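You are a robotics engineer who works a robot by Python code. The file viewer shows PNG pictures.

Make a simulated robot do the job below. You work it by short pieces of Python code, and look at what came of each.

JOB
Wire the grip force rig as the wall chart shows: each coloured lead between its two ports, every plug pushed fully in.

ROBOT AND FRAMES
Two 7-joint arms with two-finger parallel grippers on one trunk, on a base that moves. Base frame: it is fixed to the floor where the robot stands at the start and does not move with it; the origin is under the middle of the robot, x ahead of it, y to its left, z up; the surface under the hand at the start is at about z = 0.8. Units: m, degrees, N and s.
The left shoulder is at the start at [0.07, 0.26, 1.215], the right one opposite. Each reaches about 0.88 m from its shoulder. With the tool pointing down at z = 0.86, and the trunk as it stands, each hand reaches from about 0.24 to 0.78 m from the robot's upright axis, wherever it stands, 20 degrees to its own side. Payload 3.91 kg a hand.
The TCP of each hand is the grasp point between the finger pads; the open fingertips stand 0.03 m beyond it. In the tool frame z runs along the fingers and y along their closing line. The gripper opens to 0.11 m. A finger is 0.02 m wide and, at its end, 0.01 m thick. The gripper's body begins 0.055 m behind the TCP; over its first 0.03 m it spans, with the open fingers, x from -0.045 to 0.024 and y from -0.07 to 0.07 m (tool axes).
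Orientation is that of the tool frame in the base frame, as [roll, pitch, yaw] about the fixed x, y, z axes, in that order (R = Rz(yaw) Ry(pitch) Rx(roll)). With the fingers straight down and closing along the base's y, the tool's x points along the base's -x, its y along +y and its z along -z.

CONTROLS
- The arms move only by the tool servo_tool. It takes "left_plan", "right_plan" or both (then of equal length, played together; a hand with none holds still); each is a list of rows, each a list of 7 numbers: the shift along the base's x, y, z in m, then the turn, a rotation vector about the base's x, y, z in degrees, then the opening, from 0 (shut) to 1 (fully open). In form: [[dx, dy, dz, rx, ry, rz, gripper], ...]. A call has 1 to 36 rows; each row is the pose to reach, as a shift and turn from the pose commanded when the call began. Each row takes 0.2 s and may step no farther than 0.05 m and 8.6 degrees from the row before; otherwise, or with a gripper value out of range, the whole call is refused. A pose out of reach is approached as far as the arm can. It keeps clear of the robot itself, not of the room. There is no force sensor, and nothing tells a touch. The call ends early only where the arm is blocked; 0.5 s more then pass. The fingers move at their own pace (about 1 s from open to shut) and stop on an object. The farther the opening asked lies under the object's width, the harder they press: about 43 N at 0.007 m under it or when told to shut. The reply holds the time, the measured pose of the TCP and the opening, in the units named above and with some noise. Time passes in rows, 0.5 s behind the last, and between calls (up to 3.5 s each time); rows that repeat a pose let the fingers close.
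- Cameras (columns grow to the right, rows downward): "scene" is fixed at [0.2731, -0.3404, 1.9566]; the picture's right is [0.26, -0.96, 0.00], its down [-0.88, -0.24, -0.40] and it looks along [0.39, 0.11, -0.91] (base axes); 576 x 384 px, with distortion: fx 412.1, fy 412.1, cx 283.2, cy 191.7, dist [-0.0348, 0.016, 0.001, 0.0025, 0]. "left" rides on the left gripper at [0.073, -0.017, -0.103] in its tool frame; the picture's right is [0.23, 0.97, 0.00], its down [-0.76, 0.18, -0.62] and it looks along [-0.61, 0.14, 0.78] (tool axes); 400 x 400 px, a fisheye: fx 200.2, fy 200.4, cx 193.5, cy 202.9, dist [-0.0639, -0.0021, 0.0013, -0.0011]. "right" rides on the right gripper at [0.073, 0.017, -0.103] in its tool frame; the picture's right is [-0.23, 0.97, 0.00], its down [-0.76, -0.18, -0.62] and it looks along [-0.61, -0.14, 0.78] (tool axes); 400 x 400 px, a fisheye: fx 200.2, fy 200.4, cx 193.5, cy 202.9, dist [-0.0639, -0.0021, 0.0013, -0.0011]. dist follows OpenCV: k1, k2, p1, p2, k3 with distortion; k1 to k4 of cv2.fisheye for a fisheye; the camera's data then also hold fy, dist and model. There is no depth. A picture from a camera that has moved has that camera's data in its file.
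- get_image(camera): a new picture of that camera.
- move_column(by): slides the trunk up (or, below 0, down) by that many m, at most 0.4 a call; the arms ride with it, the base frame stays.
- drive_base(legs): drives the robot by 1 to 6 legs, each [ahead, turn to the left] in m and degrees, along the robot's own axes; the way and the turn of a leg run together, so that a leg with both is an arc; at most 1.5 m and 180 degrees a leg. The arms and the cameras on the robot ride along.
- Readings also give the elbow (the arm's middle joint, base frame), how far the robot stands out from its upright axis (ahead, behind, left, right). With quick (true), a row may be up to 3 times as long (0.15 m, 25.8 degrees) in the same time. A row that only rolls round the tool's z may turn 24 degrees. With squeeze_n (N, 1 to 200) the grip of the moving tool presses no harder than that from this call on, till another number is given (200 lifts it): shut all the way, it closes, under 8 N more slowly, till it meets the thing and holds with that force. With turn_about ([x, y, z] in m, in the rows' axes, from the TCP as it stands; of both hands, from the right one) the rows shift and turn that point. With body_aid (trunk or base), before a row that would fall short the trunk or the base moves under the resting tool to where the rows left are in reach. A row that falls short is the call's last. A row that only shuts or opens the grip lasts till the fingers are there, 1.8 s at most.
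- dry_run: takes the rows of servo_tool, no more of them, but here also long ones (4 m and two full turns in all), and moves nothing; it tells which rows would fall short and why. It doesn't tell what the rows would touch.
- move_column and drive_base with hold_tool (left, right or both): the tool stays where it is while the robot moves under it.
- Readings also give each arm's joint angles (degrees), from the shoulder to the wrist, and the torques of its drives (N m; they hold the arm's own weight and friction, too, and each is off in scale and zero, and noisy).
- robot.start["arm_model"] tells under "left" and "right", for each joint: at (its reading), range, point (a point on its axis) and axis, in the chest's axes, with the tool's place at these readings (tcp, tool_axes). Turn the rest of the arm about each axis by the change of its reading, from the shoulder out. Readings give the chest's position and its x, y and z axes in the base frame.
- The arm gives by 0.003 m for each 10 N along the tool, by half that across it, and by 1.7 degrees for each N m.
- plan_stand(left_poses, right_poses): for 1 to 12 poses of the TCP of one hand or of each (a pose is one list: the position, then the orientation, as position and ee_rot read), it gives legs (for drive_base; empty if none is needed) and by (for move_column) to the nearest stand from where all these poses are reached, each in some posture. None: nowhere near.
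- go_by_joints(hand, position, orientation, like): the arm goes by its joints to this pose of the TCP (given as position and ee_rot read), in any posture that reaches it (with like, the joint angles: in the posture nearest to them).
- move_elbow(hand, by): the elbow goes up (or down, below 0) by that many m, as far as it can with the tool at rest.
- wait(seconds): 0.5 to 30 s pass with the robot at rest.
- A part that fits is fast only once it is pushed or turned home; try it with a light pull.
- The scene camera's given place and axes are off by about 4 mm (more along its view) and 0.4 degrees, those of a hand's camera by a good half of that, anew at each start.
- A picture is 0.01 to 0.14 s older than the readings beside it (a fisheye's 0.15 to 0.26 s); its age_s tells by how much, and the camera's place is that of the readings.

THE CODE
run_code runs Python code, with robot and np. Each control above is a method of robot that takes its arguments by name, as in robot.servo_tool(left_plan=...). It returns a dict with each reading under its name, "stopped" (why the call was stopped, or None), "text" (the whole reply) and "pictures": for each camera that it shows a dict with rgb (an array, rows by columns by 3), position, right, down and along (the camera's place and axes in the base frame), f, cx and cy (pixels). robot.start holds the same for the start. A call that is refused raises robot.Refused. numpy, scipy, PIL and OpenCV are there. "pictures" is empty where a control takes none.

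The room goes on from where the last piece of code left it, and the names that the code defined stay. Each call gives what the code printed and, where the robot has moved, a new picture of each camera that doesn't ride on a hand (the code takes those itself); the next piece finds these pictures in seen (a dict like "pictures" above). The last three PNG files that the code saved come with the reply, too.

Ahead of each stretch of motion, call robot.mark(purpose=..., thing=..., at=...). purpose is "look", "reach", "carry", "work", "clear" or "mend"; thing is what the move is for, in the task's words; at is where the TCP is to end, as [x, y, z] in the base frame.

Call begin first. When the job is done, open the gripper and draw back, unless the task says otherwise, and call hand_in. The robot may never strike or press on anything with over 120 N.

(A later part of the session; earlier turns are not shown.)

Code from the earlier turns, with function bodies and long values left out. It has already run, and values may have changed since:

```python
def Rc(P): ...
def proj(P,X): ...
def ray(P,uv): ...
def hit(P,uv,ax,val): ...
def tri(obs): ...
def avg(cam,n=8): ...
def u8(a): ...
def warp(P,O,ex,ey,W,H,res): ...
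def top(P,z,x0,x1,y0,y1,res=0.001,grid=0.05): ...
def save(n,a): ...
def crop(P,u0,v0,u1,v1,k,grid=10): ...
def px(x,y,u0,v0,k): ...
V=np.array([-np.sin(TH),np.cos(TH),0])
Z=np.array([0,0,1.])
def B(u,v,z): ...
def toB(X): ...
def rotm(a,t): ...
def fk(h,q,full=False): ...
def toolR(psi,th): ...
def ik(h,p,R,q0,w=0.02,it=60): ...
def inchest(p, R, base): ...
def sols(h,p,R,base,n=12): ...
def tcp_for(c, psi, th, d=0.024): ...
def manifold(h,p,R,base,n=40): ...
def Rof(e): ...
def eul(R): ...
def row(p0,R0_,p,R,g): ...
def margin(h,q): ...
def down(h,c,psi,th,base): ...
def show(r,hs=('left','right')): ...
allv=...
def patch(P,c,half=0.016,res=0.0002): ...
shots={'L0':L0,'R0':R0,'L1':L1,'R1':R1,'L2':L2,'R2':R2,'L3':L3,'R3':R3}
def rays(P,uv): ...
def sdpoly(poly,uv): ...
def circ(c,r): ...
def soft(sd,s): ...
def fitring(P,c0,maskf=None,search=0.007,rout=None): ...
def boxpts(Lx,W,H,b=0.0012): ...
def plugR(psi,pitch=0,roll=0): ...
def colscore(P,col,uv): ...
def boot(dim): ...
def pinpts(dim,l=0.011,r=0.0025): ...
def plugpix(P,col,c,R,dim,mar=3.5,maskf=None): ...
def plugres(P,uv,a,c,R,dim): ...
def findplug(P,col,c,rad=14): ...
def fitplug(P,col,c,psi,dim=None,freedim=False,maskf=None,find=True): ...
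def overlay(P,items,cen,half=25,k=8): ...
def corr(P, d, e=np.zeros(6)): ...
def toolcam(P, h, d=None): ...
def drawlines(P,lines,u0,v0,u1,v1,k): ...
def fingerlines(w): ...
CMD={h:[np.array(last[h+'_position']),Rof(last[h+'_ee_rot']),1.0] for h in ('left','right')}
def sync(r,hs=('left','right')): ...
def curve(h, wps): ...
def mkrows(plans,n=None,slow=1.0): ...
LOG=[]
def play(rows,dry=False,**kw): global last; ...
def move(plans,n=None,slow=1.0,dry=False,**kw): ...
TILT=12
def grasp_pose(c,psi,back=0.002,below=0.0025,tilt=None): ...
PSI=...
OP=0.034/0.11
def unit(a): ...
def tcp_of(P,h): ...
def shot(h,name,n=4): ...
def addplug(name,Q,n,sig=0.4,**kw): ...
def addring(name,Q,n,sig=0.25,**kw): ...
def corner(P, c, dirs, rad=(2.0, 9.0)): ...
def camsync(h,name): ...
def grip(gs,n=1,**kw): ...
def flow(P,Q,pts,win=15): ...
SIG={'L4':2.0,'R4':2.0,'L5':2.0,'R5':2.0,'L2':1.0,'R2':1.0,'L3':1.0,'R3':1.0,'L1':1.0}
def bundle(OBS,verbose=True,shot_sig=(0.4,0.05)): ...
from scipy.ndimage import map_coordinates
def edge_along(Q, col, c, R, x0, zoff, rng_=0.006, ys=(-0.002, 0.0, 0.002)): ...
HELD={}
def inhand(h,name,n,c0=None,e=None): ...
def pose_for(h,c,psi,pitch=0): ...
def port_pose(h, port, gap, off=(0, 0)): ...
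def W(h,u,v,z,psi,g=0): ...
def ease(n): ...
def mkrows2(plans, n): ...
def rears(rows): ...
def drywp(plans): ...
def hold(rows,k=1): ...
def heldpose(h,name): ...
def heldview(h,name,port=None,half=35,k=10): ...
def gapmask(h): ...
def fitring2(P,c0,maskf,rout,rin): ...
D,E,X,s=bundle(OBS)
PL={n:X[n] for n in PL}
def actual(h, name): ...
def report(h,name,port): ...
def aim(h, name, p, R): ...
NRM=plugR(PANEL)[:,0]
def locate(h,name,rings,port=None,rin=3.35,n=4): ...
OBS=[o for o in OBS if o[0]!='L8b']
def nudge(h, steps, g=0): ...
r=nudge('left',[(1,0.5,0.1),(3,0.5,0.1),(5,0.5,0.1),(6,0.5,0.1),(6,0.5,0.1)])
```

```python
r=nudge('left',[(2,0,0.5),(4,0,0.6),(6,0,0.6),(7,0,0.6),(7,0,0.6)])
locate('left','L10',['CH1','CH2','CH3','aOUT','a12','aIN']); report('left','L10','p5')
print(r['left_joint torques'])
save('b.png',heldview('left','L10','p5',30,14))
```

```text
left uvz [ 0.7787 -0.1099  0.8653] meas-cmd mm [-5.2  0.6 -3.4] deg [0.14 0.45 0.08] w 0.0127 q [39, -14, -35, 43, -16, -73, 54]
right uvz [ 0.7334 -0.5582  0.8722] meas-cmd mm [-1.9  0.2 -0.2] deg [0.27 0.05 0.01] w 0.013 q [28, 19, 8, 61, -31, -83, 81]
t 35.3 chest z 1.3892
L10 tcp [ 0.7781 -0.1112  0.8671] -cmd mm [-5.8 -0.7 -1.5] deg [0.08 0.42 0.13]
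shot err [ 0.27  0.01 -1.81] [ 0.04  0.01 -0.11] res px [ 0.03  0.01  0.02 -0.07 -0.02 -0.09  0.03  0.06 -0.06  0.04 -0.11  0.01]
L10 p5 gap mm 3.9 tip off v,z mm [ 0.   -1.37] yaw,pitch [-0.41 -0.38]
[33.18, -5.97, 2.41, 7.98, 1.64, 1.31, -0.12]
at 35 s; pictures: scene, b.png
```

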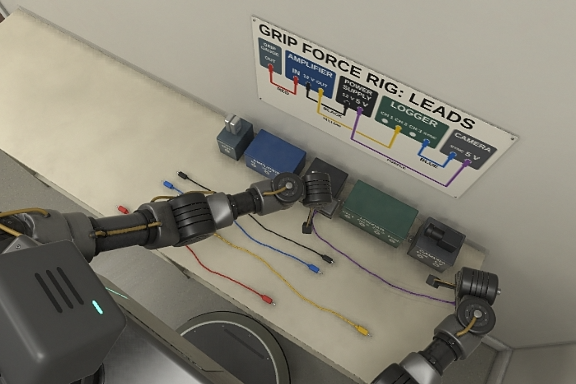

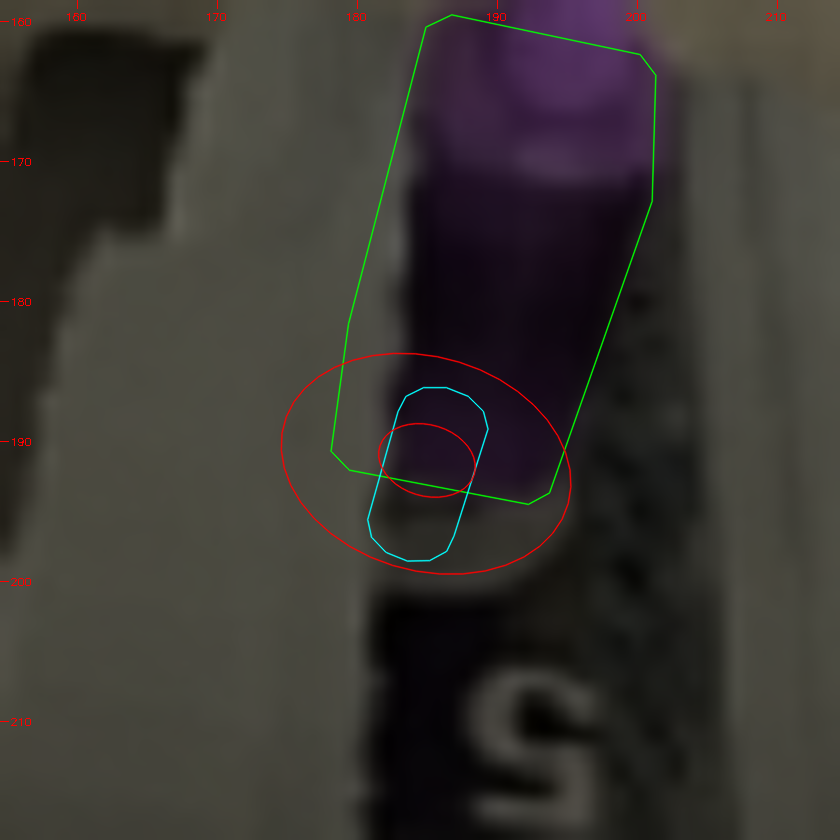

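```python
def force(h,r,r0):
    q=np.array(r[h+'_joint angles']); pp,RR,pts,axs=fk(h,q,True); tip=pp+RR[:,2]*0.028
    J=np.cross(axs,tip-pts); dt=np.array(r[h+'_joint torques'])-np.array(r0[h+'_joint torques'])
    w=1/np.array([3,3,1,1,0.3,0.3,0.3]); f=np.linalg.lstsq(J*w[:,None],dt*w,rcond=None)[0]
    return toB(np.array(r['chest axes']).T@f).round(1)
r0=LOG[-3]
print(force('left',LOG[-2],r0),force('left',LOG[-1],r0))
r=nudge('left',[(2,0,0),(4,0,0),(6,0,0),(6,0,0),(6,0,0)])
locate('left','L11',['CH1','CH2','CH3','aOUT','a12','aIN']); report('left','L11','p5')
print(r['left_joint torques'],force('left',r,r0))
save('b.png',heldview('left','L11','p5',30,14))
```

```text
[ 3.  -0.1  1.5] [11.1  1.   1.9]
left uvz [ 0.7835 -0.1103  0.8667] meas-cmd mm [-6.4  0.2 -2. ] deg [0.14 0.55 0.08] w 0.0127 q [40, -14, -34, 41, -16, -72, 54]
right uvz [ 0.7331 -0.5583  0.8723] meas-cmd mm [-2.2  0.  -0.1] deg [ 0.31 -0.04  0.03] w 0.013 q [28, 19, 8, 61, -31, -83, 81]
t 36.4 chest z 1.3892
L11 tcp [ 0.7831 -0.1111  0.8662] -cmd mm [-6.8 -0.6 -2.4] deg [0.19 0.44 0.09]
shot err [ 0.55 -0.22 -0.99] [ 0.01  0.   -0.12] res px [ 0.07 -0.01  0.01 -0.02 -0.08 -0.07  0.04  0.03 -0.08 -0.01 -0.14  0.06]
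L11 p5 gap mm -1.3 tip off v,z mm [-0.14 -1.47] yaw,pitch [-0.46 -0.39]
[34.6, -4.32, 2.45, 8.96, 2.08, 1.47, 0.0] [13.4  2.2  3.6]
at 36 s; pictures: scene, b.png
```

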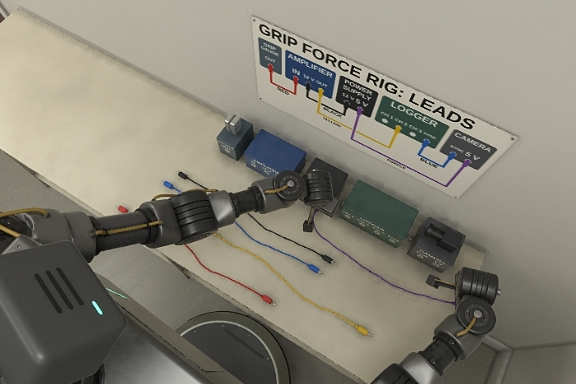

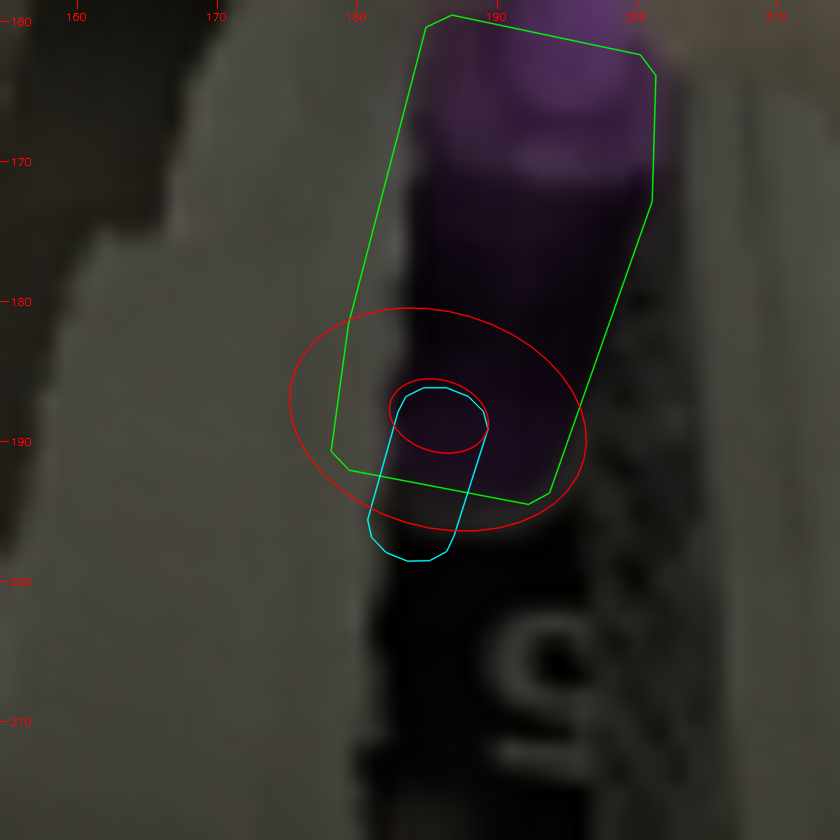

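```python
r=nudge('left',[(2,0,0),(4,0,0),(4,0,0),(4,0,0)])
locate('left','L12',['CH1','CH2','CH3','aOUT','a12','aIN']); report('left','L12','p5')
print(r['left_joint torques'],force('left',r,r0))
save('b.png',np.hstack([crop(shots['L11'],165,150,215,215,12),crop(shots['L12'],165,150,215,215,12)])*1.8)
```

```text
left uvz [ 0.7836 -0.1104  0.8668] meas-cmd mm [-10.3   0.1  -1.9] deg [0.34 0.84 0.02] w 0.0127 q [41, -15, -34, 39, -16, -72, 54]
right uvz [ 0.7318 -0.5569  0.8734] meas-cmd mm [-3.5  1.4  1. ] deg [ 0.31 -0.04  0.03] w 0.013 q [28, 19, 8, 61, -31, -83, 81]
t 37.3 chest z 1.3908
L12 tcp [ 0.7832 -0.1098  0.8665] -cmd mm [-10.7   0.7  -2.2] deg [0.32 0.79 0.09]
shot err [ 0.6  -1.46 -1.11] [-0.01  0.01 -0.11] res px [ 0.03 -0.01  0.   -0.01 -0.06 -0.06  0.   -0.01 -0.05  0.02 -0.12  0.03]
L12 p5 gap mm -1.3 tip off v,z mm [-0.06 -1.49] yaw,pitch [-0.46 -0.74]
[39.66, -3.29, 3.06, 10.49, 3.06, 2.69, -0.08] [22.3  1.6  3.1]
at 37 s; pictures: scene, b.png
```

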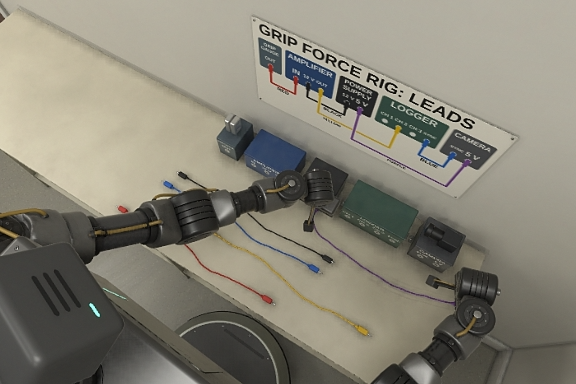

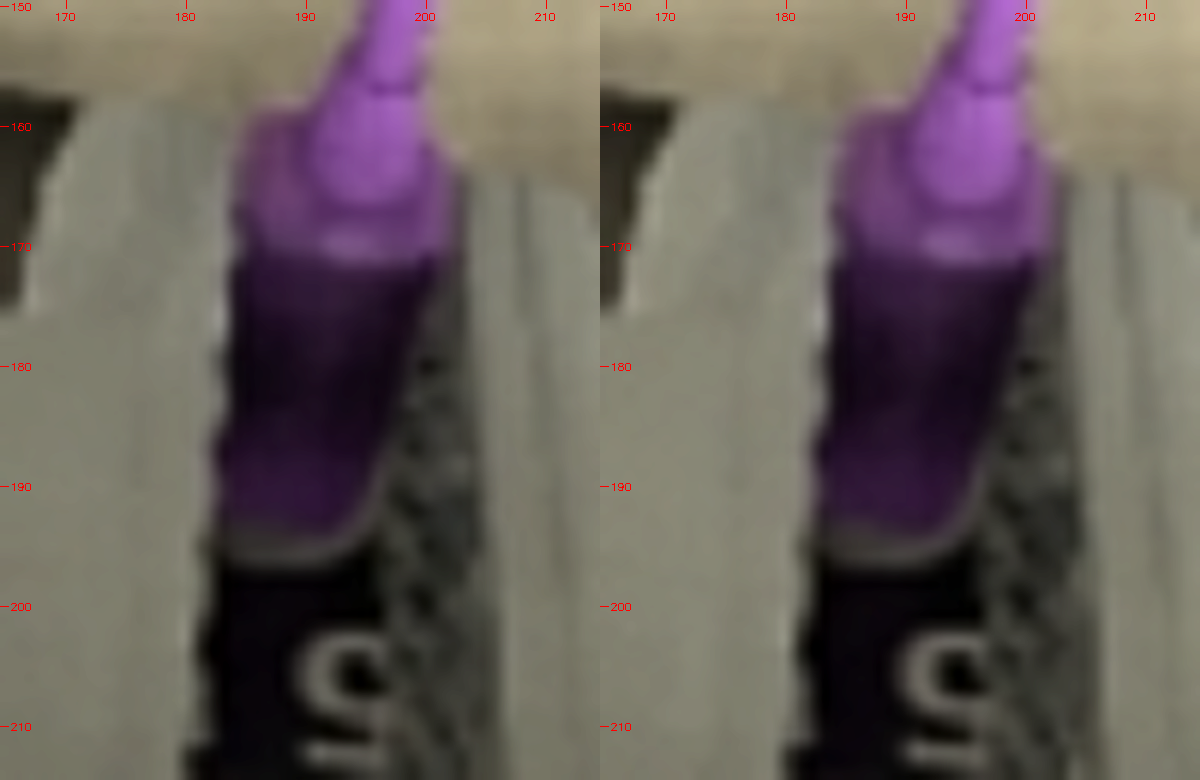

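```python
robot.mark(purpose='work',thing='light pull on the purple plug',at=list(port_pose('left','p5',0)[0]))
r=nudge('left',[(-5,0,-0.3),(-10,0,-0.7),(-12.3,0,-0.8),(-12.3,0,-0.8),(-12.3,0,-0.8)])
locate('left','L13',['CH1','CH2','CH3','aOUT','a12','aIN']); report('left','L13','p5')
print(r['left_joint torques'],force('left',r,r0))
save('b.png',np.hstack([crop(shots['L12'],165,150,215,215,12),crop(shots['L13'],165,150,215,215,12)])*1.8)
```

```text
left uvz [ 0.7831 -0.1103  0.8663] meas-cmd mm [ 1.4  0.2 -1.6] deg [ 0.04 -0.25  0.26] w 0.0127 q [39, -14, -35, 43, -15, -73, 54]
right uvz [ 0.7354 -0.5574  0.873 ] meas-cmd mm [0.  0.9 0.6] deg [ 0.23  0.14 -0.01] w 0.013 q [28, 19, 8, 61, -31, -83, 81]
t 38.4 chest z 1.3908
L13 tcp [ 0.7826 -0.1099  0.8652] -cmd mm [ 1.   0.6 -2.6] deg [ 0.07 -0.33  0.26]
shot err [ 0.67 -1.39 -0.32] [-0.02 -0.   -0.09] res px [ 0.02  0.06 -0.01 -0.04 -0.06 -0.07  0.02  0.03 -0.05 -0.   -0.13 -0.  ]
L13 p5 gap mm -1.4 tip off v,z mm [-0.05 -1.33] yaw,pitch [-0.26  0.39]
[24.78, -8.58, 1.0, 6.59, -0.03, -0.17, -0.05] [-3.  -0.2  3.3]
at 38 s; pictures: scene, b.png
```

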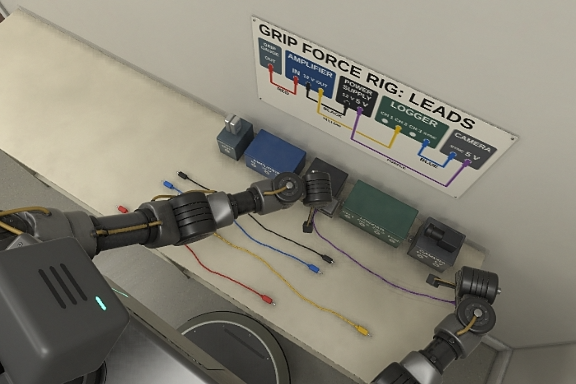

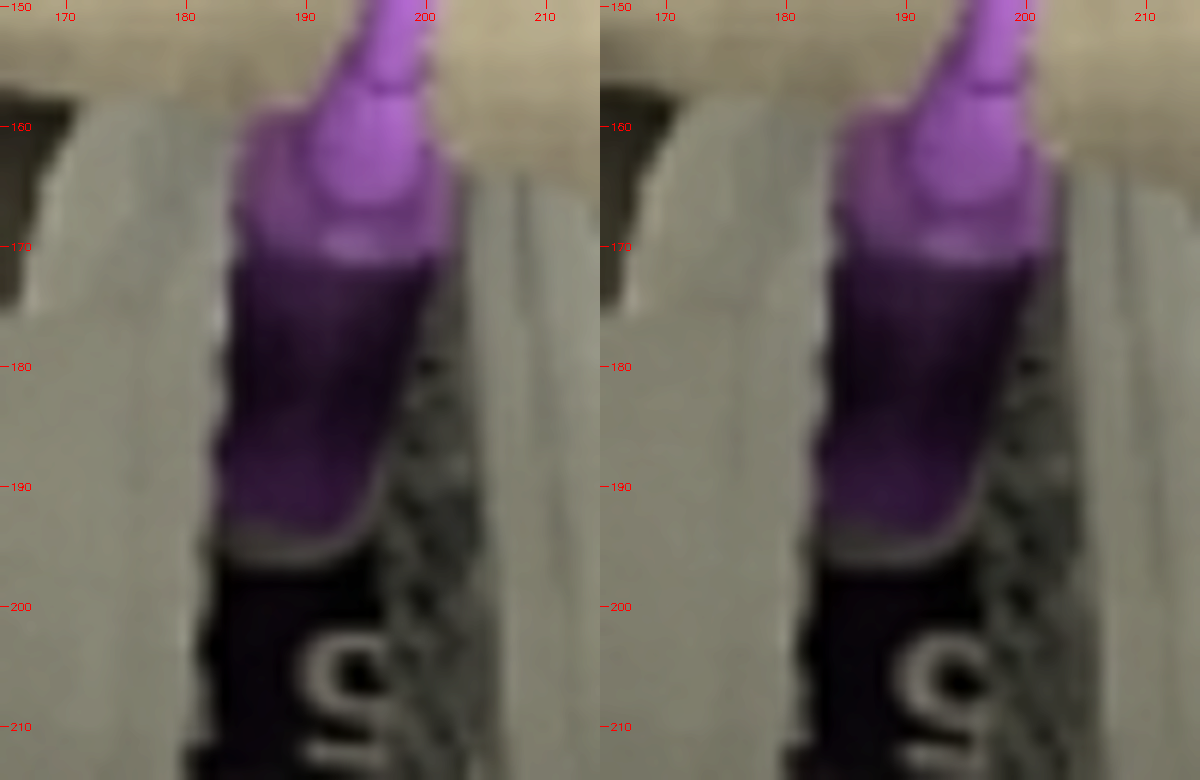

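```python
def openrow(rows,h,g):
    out={}
    for k,r_ in rows.items():
        first=np.array([0,0,0,0,0,0,g if k==h else CMD[k][2]],float); out[k]=np.vstack([first,r_])
    return out
gl=grasp_pose(PL['bluL'],PSI['bluL'],below=0.003)
def T(u,v,z,psi,g,tilt=None): return (B(u,v,z),toolR(psi,TILT if tilt is None else tilt),g)
u_,v_,z_=toB(CMD['left'][0])
planL=[T(u_-0.008,v_,z_+0.035,0,OP),T(0.725,-0.03,0.915,15,OP),T(0.645,0.22,0.905,72,OP),(gl[0]+Z*0.035,gl[1],OP)]
pr=port_pose('right','c5',0.0145,off=(0,-0.0003))
planR=[W('right',0.739,-0.558,0.845,-64),W('right',0.744,-0.535,0.844,-45),W('right',0.760,-0.480,0.841,-8),pr+(0,)]
g0=CMD['left'][2]; CMD['left'][2]=OP
rows=hold(openrow(mkrows2({'left':planL,'right':planR},18),'left',OP),2); CMD['left'][2]=g0
d=play(rows,dry=True)
if 'every row' in d['text']:
    robot.mark(purpose='carry',thing='purple lead to camera 5 V',at=list(pr[0]))
    r=play(rows); r0=r
    locate('right','R8',['cSYNC','lSYNC','CH3','CH2','CH1'],port='c5'); report('right','R8','c5')
    save('b.png',heldview('right','R8','c5',30,14))
    A=shot('left','L14')
    save('a.png',np.hstack([crop(A,0,0,400,400,2,0),crop(shots['R8'],0,0,400,400,2,0)]))
```

```text
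dry 21 rows: every row is in reach
left uvz [0.6249 0.3162 0.8678] meas-cmd mm [-1.1 -0.1 -0.1] deg [0.2  0.1  0.02] w 0.0331 q [2, 14, 0, 98, 7, -102, 86]
right uvz [ 0.7681 -0.4695  0.8661] meas-cmd mm [-1.7  0.9 -0.3] deg [0.35 0.17 0.08] w 0.013 q [32, 20, 0, 55, -57, -67, 45]
t 43.2 chest z 1.3886
R8 tcp [ 0.7679 -0.4704  0.8671] -cmd mm [-1.8 -0.1  0.7] deg [ 0.38  0.16 -0.01]
skip CH1 0.42694697 32.27088550154086
partial ring d mm [ 0.   -1.36 -0.42] [9.13 3.08] 204 4.6
shot err [ 1.62  0.52 -1.  ] [-0.04 -0.    0.02] res px [-0.05  0.15 -0.    0.01  0.01 -0.04 -0.15 -0.11  0.37 -0.07]
R8 c5 gap mm 14.8 tip off v,z mm [ 0.57 -0.64] yaw,pitch [-0.09 -0.15]
L14 tcp [0.6251 0.3174 0.8673] -cmd mm [-0.9  1.1 -0.6] deg [ 0.21  0.15 -0.22]
at 43 s; pictures: scene, b.png, a.png
```

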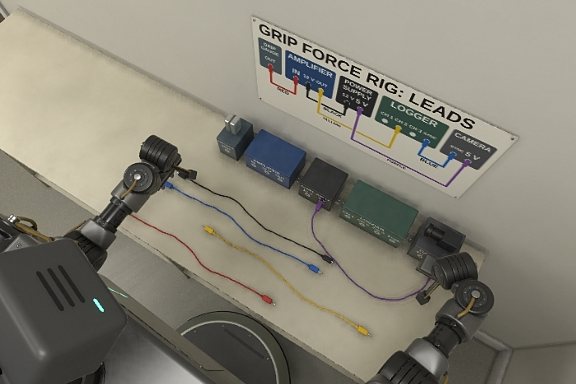

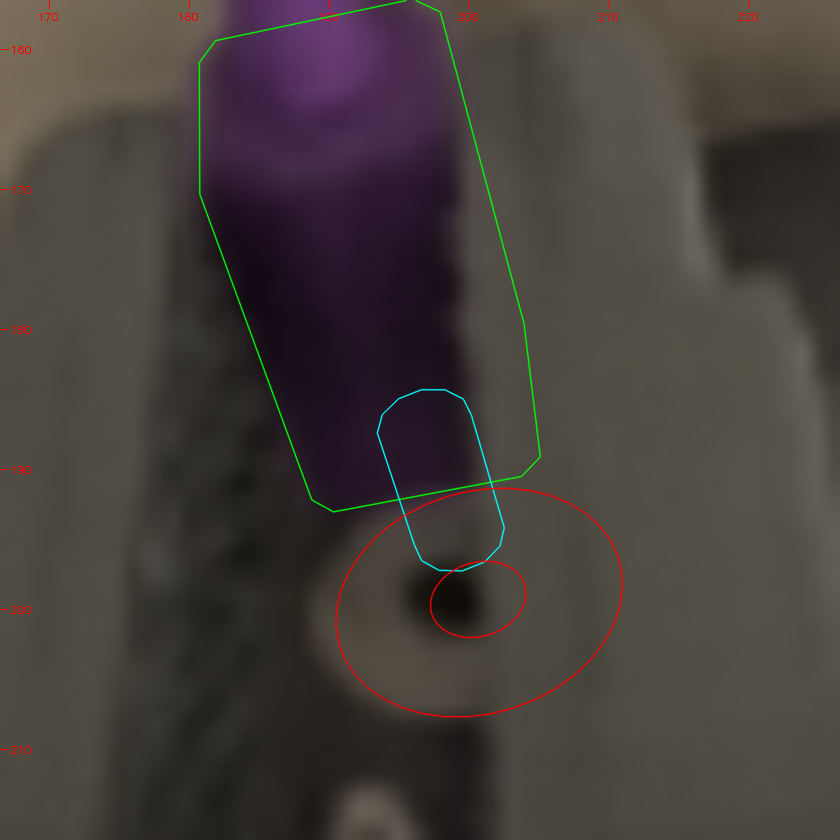

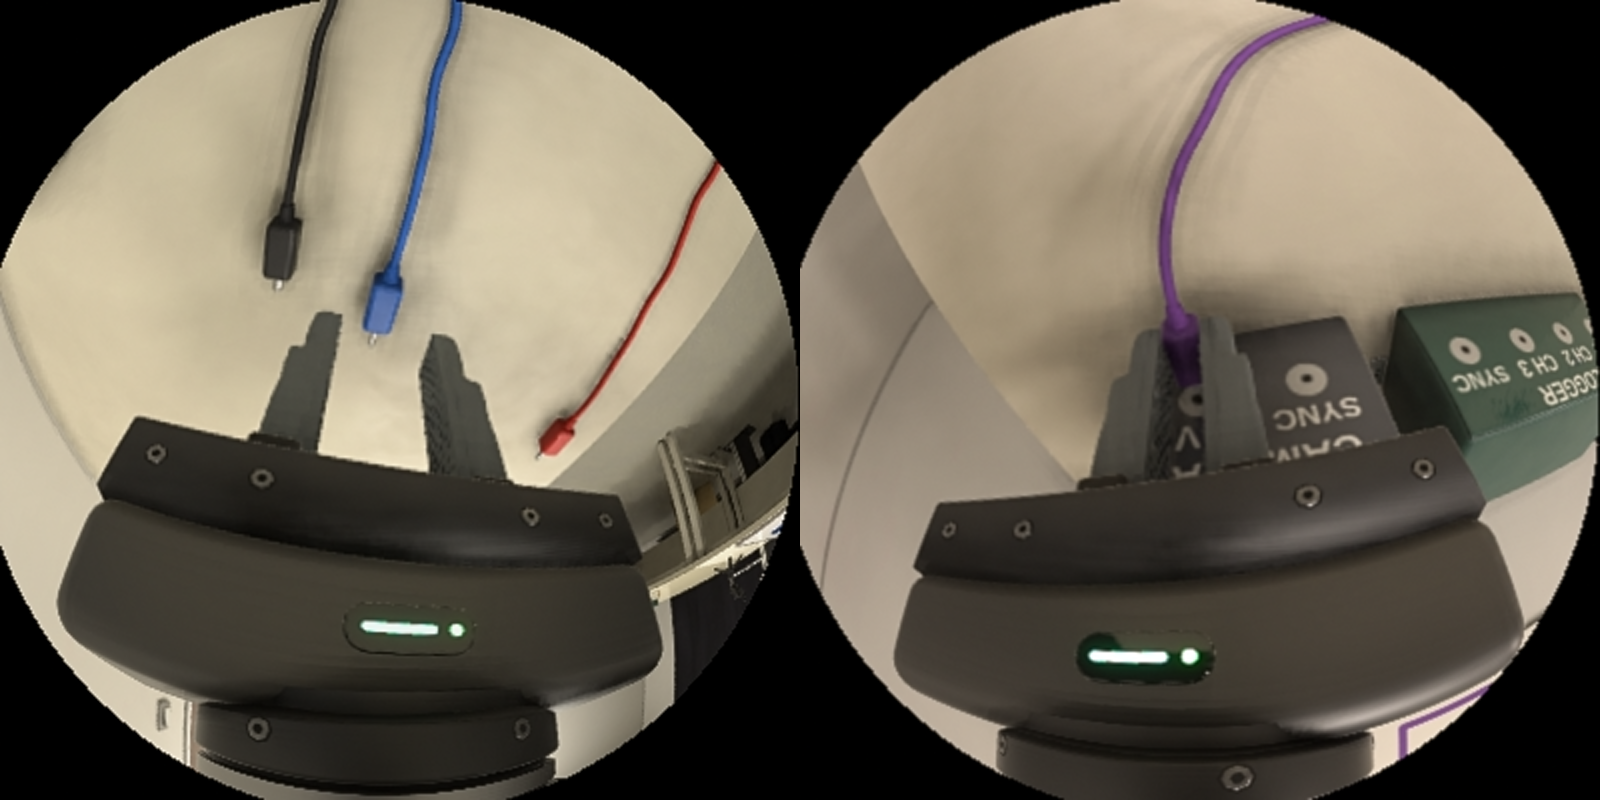

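```python
OBS=[o for o in OBS if o[0] not in('L9','L10','L11','L12')]
for k in ('L4','R4','L5','R5'): SIG[k]=1.8
Eold=dict(E)
D,E,X,s=bundle(OBS,shot_sig=(0.8,0.05))
PL={n:X[n] for n in PL}; PORT={n:X[n] for n in allv}; ZT=PL['purL'][2]
for k in ('L6','R6','L7','L8c','L13','R7','R8'): print(k,(toB(E[k][:3])*1e3).round(1),toB(np.degrees(E[k][3:])).round(2))
for n in allv: print(n,toB(PORT[n]).round(4),end='; ')
Q=corr(shots['R8'],D['R'],E['R8'])
print([(o[1],(proj(Q,X[o[1]])-o[2]).round(2)) for o in OBS if o[0]=='R8'])
inhand('right','R6','purR',e=E['R6'][2]); report('right','R8','c5')
inhand('left','L6','purL',e=E['L6'][2]); report('left','L13','p5')
S2=avg('scene',6)
save('a.png',crop(S2,280,185,460,345,7))
```

```text
L [ 2.13  0.46 -5.72  0.02  0.03 -0.17] [0.28 0.67 0.69 0.12 0.09 0.06]
R [ 0.36 -1.57 -0.33 -0.28  0.12 -0.02] [0.28 0.64 0.66 0.1  0.08 0.07]
S [ 0.48 -0.89  3.51 -0.13 -0.09 -0.01] [3.13 3.43 1.8  0.18 0.16 0.12]
u0,slope,zport,zplug [-1.11  2.85  4.95 -0.09] [0.45 1.1  0.89 0.9 ] finger [-0.15 -0.15  0.68] rms 0.4
L6 [ 0.2 -0.5 -0.8] [-0.03 -0.05  0.01]
R6 [-0.9 -0.2  0.2] [-0.01  0.04 -0.03]
L7 [-0.3 -0.   0.4] [-0.03 -0.   -0.02]
L8c [-0.  -0.3 -0.7] [-0.08  0.02 -0.  ]
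L13 [ 0.3 -1.1 -0. ] [-0.02 -0.01 -0.1 ]
R7 [-0.7 -0.7 -0.4] [-0.02  0.03 -0.01]
R8 [ 0.8  0.6 -0.5] [-0.03 -0.    0.01]
gOUT [0.8055 0.2214 0.84  ]; aIN [0.8052 0.124  0.84  ]; a12 [0.8051 0.0771 0.84  ]; aOUT [0.805  0.0301 0.84  ]; p12 [ 0.8047 -0.0645  0.84  ]; p5 [ 0.8046 -0.1114  0.84  ]; CH1 [ 0.8043 -0.1972  0.84  ]; CH2 [ 0.8042 -0.244   0.84  ]; CH3 [ 0.8041 -0.2909  0.84  ]; lSYNC [ 0.8039 -0.3379  0.84  ]; cSYNC [ 0.8037 -0.4237  0.84  ]; c5 [ 0.8035 -0.4708  0.84  ]; [('cSYNC', array([0.01, 0.07])), ('lSYNC', array([-0.  ,  0.01])), ('CH3', array([-0., -0.])), ('CH2', array([-0.12, -0.05])), ('c5', array([ 0.27, -0.16]))]
right purR in tool mm [-1.2  0.  28. ] shift 0.3 tcp z 0.8338
R8 c5 gap mm 14.8 tip off v,z mm [ 0.96 -0.5 ] yaw,pitch [-0.1  -0.15]
left purL in tool mm [-3.6 -0.  27.6] shift 2.0 tcp z 0.834
L13 p5 gap mm -0.8 tip off v,z mm [ 0.14 -0.83] yaw,pitch [-0.27  0.39]
at 43 s; pictures: a.png
```

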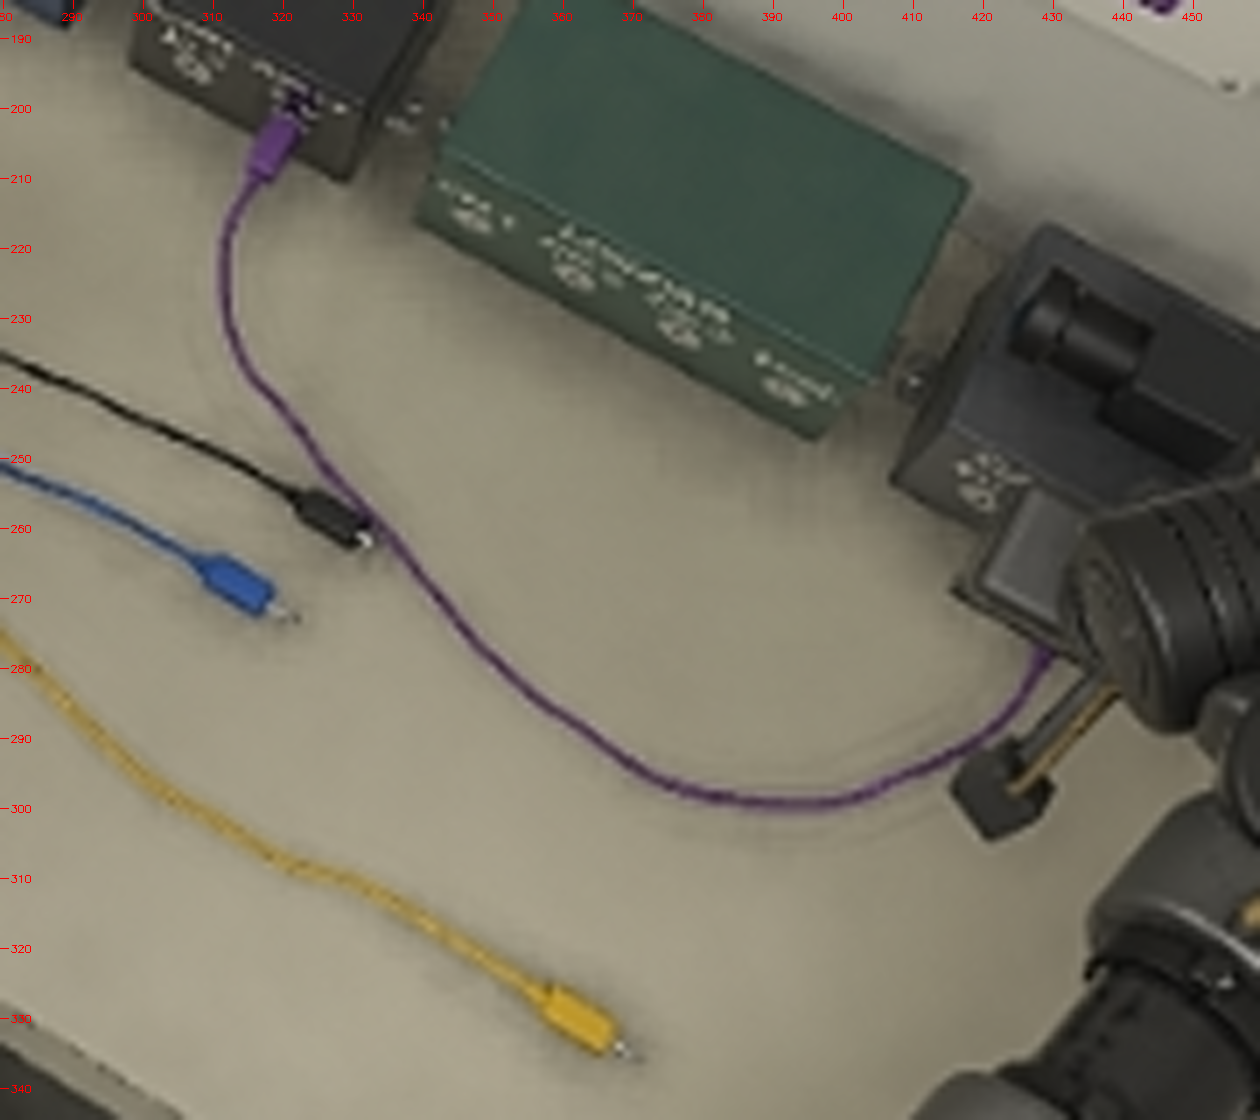

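```python
PANEL=-0.16; NRM=plugR(PANEL)[:,0]
def state(h,name,port):
    p,Rt=actual(h,name); c=p+Rt@HELD[h]['c']; Rp=Rt@HELD[h]['R']; tip=c+Rp[:,0]*0.023
    d=toB(tip-PORT[port])*1e3; return (PORT[port]-c)@NRM*1e3-13,d[1],d[2]
robot.mark(purpose='work',thing='purple plug into camera 5 V',at=list(port_pose('right','c5',0)[0]))
r=nudge('right',[(1.5,-1.1,0.4),(4,-1.1,0.4),(7,-1.1,0.4),(9.5,-1.1,0.4),(10,-1.1,0.4),(10,-1.1,0.4)])
RG=['cSYNC','lSYNC','CH3','CH2']
locate('right','R9',RG); report('right','R9','c5'); print(force('right',r,r0))
ims=[crop(shots['R9'],168,150,218,215,9)]
if state('right','R9','c5')[0]<8.5:
    r=nudge('right',[(3,0,0),(7,0,0),(11,0,0),(14,0,0),(15,0,0),(15,0,0)])
    locate('right','R10',RG); report('right','R10','c5'); print(force('right',r,r0)); ims.append(crop(shots['R10'],168,150,218,215,9))
save('b.png',np.hstack(ims)*1.8)
```

```text
left uvz [0.6247 0.316  0.8679] meas-cmd mm [-1.3 -0.3 -0. ] deg [0.2 0.  0.3] w 0.0331 q [2, 14, 0, 98, 7, -102, 86]
right uvz [ 0.7769 -0.4706  0.8667] meas-cmd mm [-2.8  0.8 -0.1] deg [ 0.45  0.37 -0.  ] w 0.013 q [34, 20, -2, 52, -55, -66, 44]
t 44.5 chest z 1.3907
R9 tcp [ 0.7769 -0.4715  0.8663] -cmd mm [-2.9 -0.  -0.5] deg [0.54 0.32 0.02]
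shot err [-0.46  0.95  0.08] [-0.03  0.    0.05] res px [ 0.01  0.13  0.1  -0.01  0.03 -0.08 -0.12 -0.11]
R9 c5 gap mm 7.2 tip off v,z mm [ 0.46 -0.84] yaw,pitch [-0.03 -0.32]
[ 3.8 -0.8  0.5]
left uvz [0.6199 0.3155 0.8684] meas-cmd mm [-6.1 -0.8  0.5] deg [ 0.2  -0.09  0.28] w 0.0331 q [2, 14, 0, 98, 7, -102, 86]
right uvz [ 0.7836 -0.4704  0.8686] meas-cmd mm [-11.1   1.1   1.8] deg [0.16 1.17 0.23] w 0.013 q [37, 19, -4, 48, -52, -65, 41]
t 45.8 chest z 1.3895
R10 tcp [ 0.7833 -0.4695  0.8668] -cmd mm [-11.5   2.   -0. ] deg [0.12 1.16 0.46]
shot err [ 0.39 -0.96  0.13] [-0.01 -0.01 -0.01] res px [-0.05  0.03  0.03 -0.02  0.03  0.01 -0.07  0.01]
R10 c5 gap mm 0.4 tip off v,z mm [ 0.46 -0.73] yaw,pitch [ 0.35 -1.15]
[20.6 -1.3 -1.8]
at 46 s; pictures: scene, b.png
```

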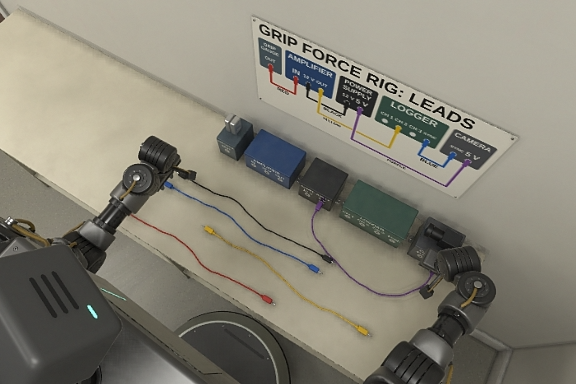

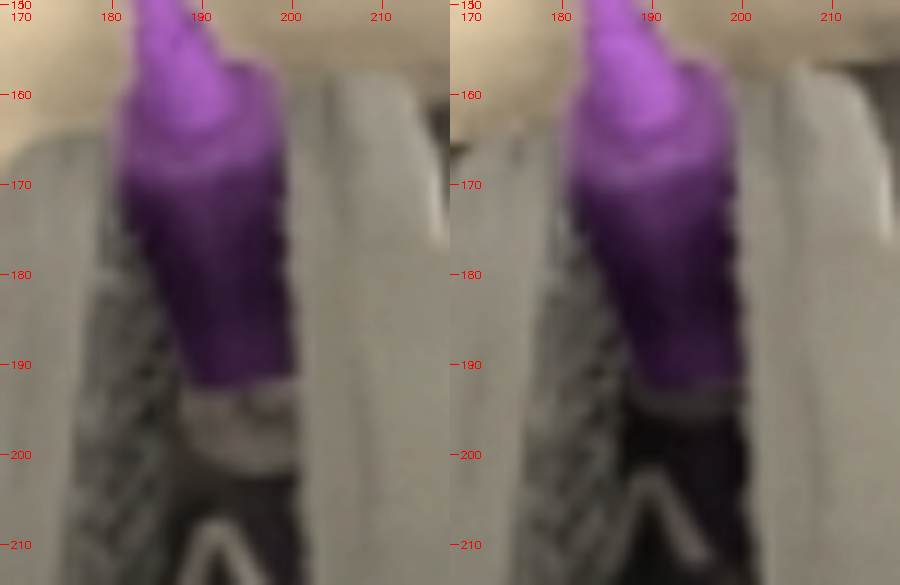

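```python
r=nudge('right',[(2,0,0),(3,0,0),(3,0,0),(3,0,0)])
locate('right','R11',RG); report('right','R11','c5'); print(force('right',r,r0))
def ringtop(h,name,port):
    # distance from the plug's front top edge to the ring's top edge, as seen, in the panel plane (mm)
    Q=corr(shots[name],D[name[0]],E.get(name,np.zeros(6))); zs=np.arange(-0.002,0.016,0.0001); out=[]
    for y in (0.0015,0.0025):
        y=y if h=='left' else -y
        uv=proj(Q,PORT[port]+y*V+zs[:,None]*Z); out.append(np.stack([map_coordinates(Q['rgb'][...,k].astype(float),[uv[:,1],uv[:,0]],order=3) for k in range(3)],1))
    return zs,np.mean(out,0)
import matplotlib; matplotlib.use('Agg'); import matplotlib.pyplot as plt
fig,ax=plt.subplots(1,3,figsize=(14,4))
for a_,(h,nm,pt) in zip(ax,[('left','L13','p5'),('right','R10','c5'),('right','R11','c5')]):
    zs,I=ringtop(h,nm,pt)
    for k,c in enumerate('rgb'): a_.plot(zs*1e3,I[:,k],c)
    a_.grid(); a_.set_title(nm)
plt.savefig('a.png')
save('b.png',np.hstack([crop(shots[k],168,150,218,215,9) for k in('R10','R11')])*1.8)
```

```text
left uvz [0.6204 0.3158 0.8672] meas-cmd mm [-5.6 -0.6 -0.7] deg [ 0.2  -0.19  0.36] w 0.0331 q [2, 14, 0, 98, 7, -102, 86]
right uvz [ 0.7837 -0.4704  0.8687] meas-cmd mm [-14.1   1.1   1.9] deg [0.06 1.57 0.41] w 0.013 q [37, 19, -4, 47, -52, -65, 41]
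t 46.9 chest z 1.3895
R11 tcp [ 0.7827 -0.4715  0.8654] -cmd mm [-15.   -0.   -1.4] deg [0.13 1.49 0.49]
shot err [1.25 0.96 1.33] [ 0.   -0.02  0.01] res px [ 0.03  0.09  0.08 -0.03  0.01 -0.02 -0.11  0.01]
R11 c5 gap mm 0.2 tip off v,z mm [ 0.46 -1.09] yaw,pitch [ 0.41 -1.46]
[28.1 -2.4 -5.9]
Traceback (most recent call last):
  File "code45", line 11, in <module>
    import matplotlib; matplotlib.use('Agg'); import matplotlib.pyplot as plt
    ^^^^^^^^^^^^^^^^^
ModuleNotFoundError: No module named 'matplotlib'
at 47 s; pictures: scene
```

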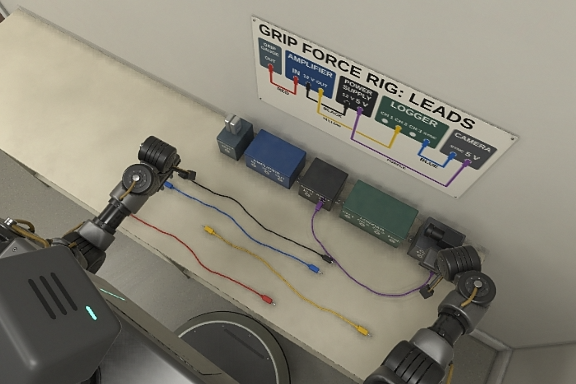

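```python
def edges(h,name,port):
    zs,I=ringtop(h,name,port); g=I[:,1]; d=np.gradient(g)
    i2=np.argmin(np.where(zs>0.006,d,0)); i1=np.argmax(np.where(zs<zs[i2],d,-9))
    ch=(I[:,0]+I[:,2])/2-I[:,1]
    print(name,'plug edge %.1f ring edge %.1f mm'%(zs[i1]*1e3,zs[i2]*1e3), g[::10].round(0))
for a in [('left','L12','p5'),('left','L13','p5'),('right','R10','c5'),('right','R11','c5')]: edges(*a)
robot.mark(purpose='work',thing='light pull on the purple plug',at=list(port_pose('right','c5',0)[0]))
r=nudge('right',[(-6,0,0),(-12,0,-0.2),(-15.5,0.2,-0.3),(-16,0.2,-0.3),(-16,0.2,-0.3),(-16,0.2,-0.3)])
locate('right','R12',RG); report('right','R12','c5'); print(force('right',r,r0)); edges('right','R12','c5')
save('b.png',np.hstack([crop(shots[k],168,150,218,215,9) for k in('R10','R11','R12')])*1.8)
```

```text
L12 plug edge 5.3 ring edge 9.6 mm [10. 10. 12. 13. 14. 14. 14. 19. 26. 29. 31. 27. 12.  2.  3.  4.  4.  4.]
L13 plug edge 6.6 ring edge 8.5 mm [11. 13. 13. 14. 15. 15. 17. 21. 26. 32. 28. 11.  2.  3.  4.  4.  4.  3.]
R10 plug edge 5.0 ring edge 9.0 mm [13. 14. 15. 15. 15. 15. 16. 20. 24. 25. 23. 17. 11.  9.  9. 10. 10. 10.]
R11 plug edge 4.8 ring edge 8.4 mm [12. 13. 15. 15. 14. 14. 15. 20. 23. 24. 21. 15. 10.  8.  9.  9.  9.  9.]
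left uvz [0.6246 0.3156 0.8654] meas-cmd mm [-1.4 -0.8 -2.5] deg [0.2  0.1  0.32] w 0.0331 q [2, 14, 0, 98, 7, -102, 86]
right uvz [ 0.783  -0.4706  0.8673] meas-cmd mm [1.3 0.7 0.8] deg [ 0.25 -0.03  0.15] w 0.013 q [35, 20, -2, 52, -54, -65, 43]
t 48.2 chest z 1.3894
R12 tcp [ 0.7826 -0.471   0.8676] -cmd mm [0.8 0.3 1.1] deg [ 0.2  -0.03  0.22]
shot err [ 0.35  0.41 -1.  ] [-0.02  0.01 -0.01] res px [ 0.06  0.01  0.02 -0.02 -0.04 -0.03 -0.11  0.03]
R12 c5 gap mm 0.5 tip off v,z mm [ 0.29 -0.48] yaw,pitch [0.12 0.02]
[-4.   1.6  2.4]
R12 plug edge 4.5 ring edge 9.1 mm [13. 14. 15. 15. 15. 15. 17. 20. 23. 23. 23. 17. 10.  8. 10. 10. 10.  9.]
at 48 s; pictures: scene, b.png
```

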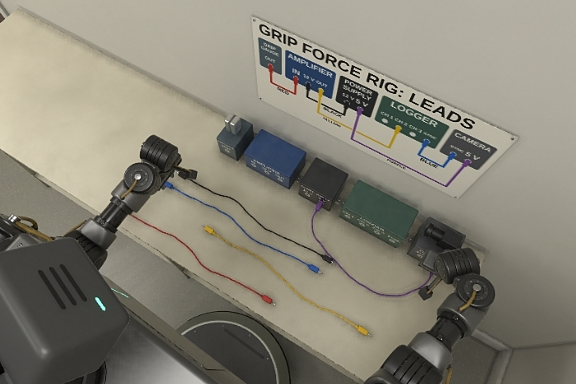

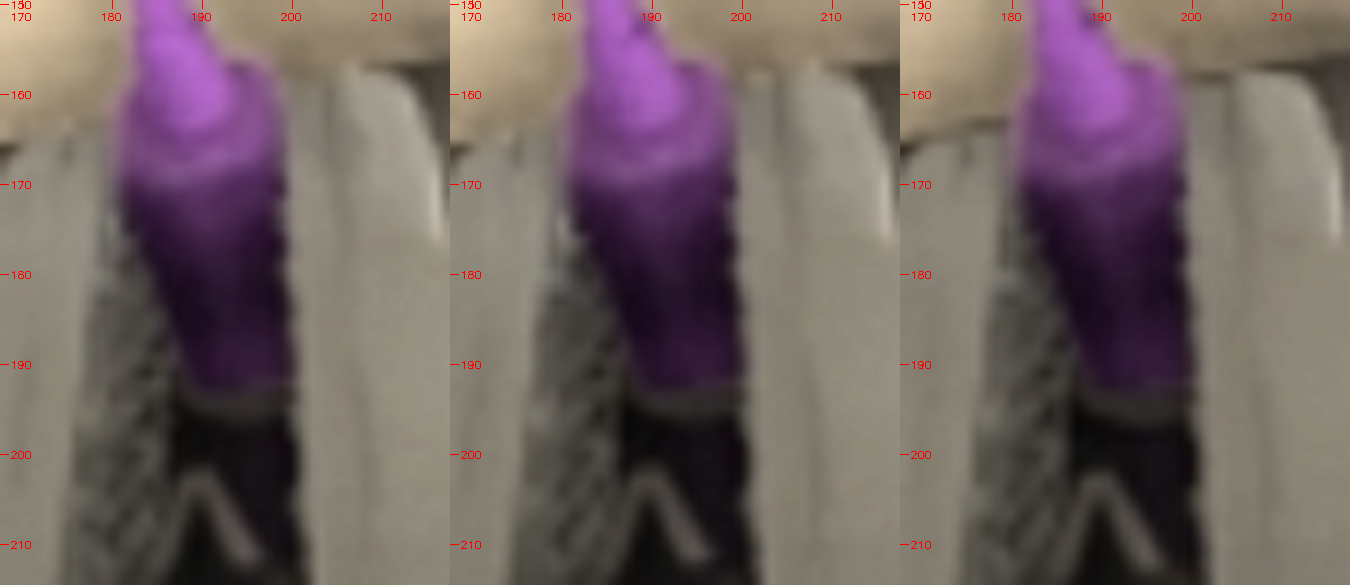

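```python
OP2=0.030/0.11
gr=grasp_pose(PL['bluR'],PSI['bluR'],below=0.003)
u_,v_,z_=toB(CMD['right'][0])
planR=[T(u_-0.010,v_,z_+0.035,0,OP2),T(0.72,-0.42,0.915,-20,OP2),T(0.645,-0.24,0.905,-72,OP2),(gr[0]+Z*0.035,gr[1],OP2)]
g0=CMD['right'][2]; CMD['right'][2]=OP2
rows=hold(openrow(mkrows2({'right':planR},16),'right',OP2),2); CMD['right'][2]=g0
d=play(rows,dry=True)
if 'every row' in d['text']:
    robot.mark(purpose='reach',thing='blue lead plugs',at=list(gr[0]))
    r=play(rows)
    A=shot('left','L15'); Bq=shot('right','R13')
    save('a.png',np.hstack([crop(A,0,0,400,400,2,0),crop(Bq,0,0,400,400,2,0)]))
    ims=[]; G={}
    for Q,n in ((A,'bluL'),(Bq,'bluR')):
        c,psi,dim,e=fitplug(Q,n[:3],PL[n],PSI[n],freedim=True,find=False); print(n,toB(c).round(4),toB(PL[n]).round(4),round(psi,1),(np.array(dim)*1e3).round(1),round(e,2)); G[n]=(c,psi)
        ims.append(overlay(Q,[(c+boxpts(*dim)@plugR(psi).T,(0,255,0)),(c+pinpts(dim,0.014,0.00175)@plugR(psi).T,(0,255,255))],proj(Q,c),35,10))
    save('b.png',np.hstack(ims))
```

```text
dry 21 rows: every row is in reach
left uvz [0.6242 0.3155 0.8654] meas-cmd mm [-1.8 -0.9 -2.5] deg [0.2 0.  0.3] w 0.0331 q [2, 14, 0, 98, 7, -102, 86]
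right uvz [ 0.6293 -0.1784  0.8693] meas-cmd mm [-1.1  0.6  1. ] deg [ 0.4  -0.19  0.24] w 0.0296 q [15, -5, -23, 85, -35, -107, 143]
t 53.0 chest z 1.3902
L15 tcp [0.6263 0.3157 0.8665] -cmd mm [ 0.3 -0.7 -1.5] deg [0.19 0.08 0.34]
R13 tcp [ 0.63   -0.179   0.8674] -cmd mm [-0.5 -0.  -0.8] deg [ 0.41 -0.04  0.2 ]
bluL [0.6277 0.3245 0.8069] [0.6261 0.3245 0.8069] 90.1 [25.4 12.8 12.8] 0.1
bluR [ 0.6313 -0.1858  0.8069] [ 0.6306 -0.1872  0.8069] -89.4 [25.9 12.7 12.7] 0.07
at 53 s; pictures: scene, a.png, b.png
```

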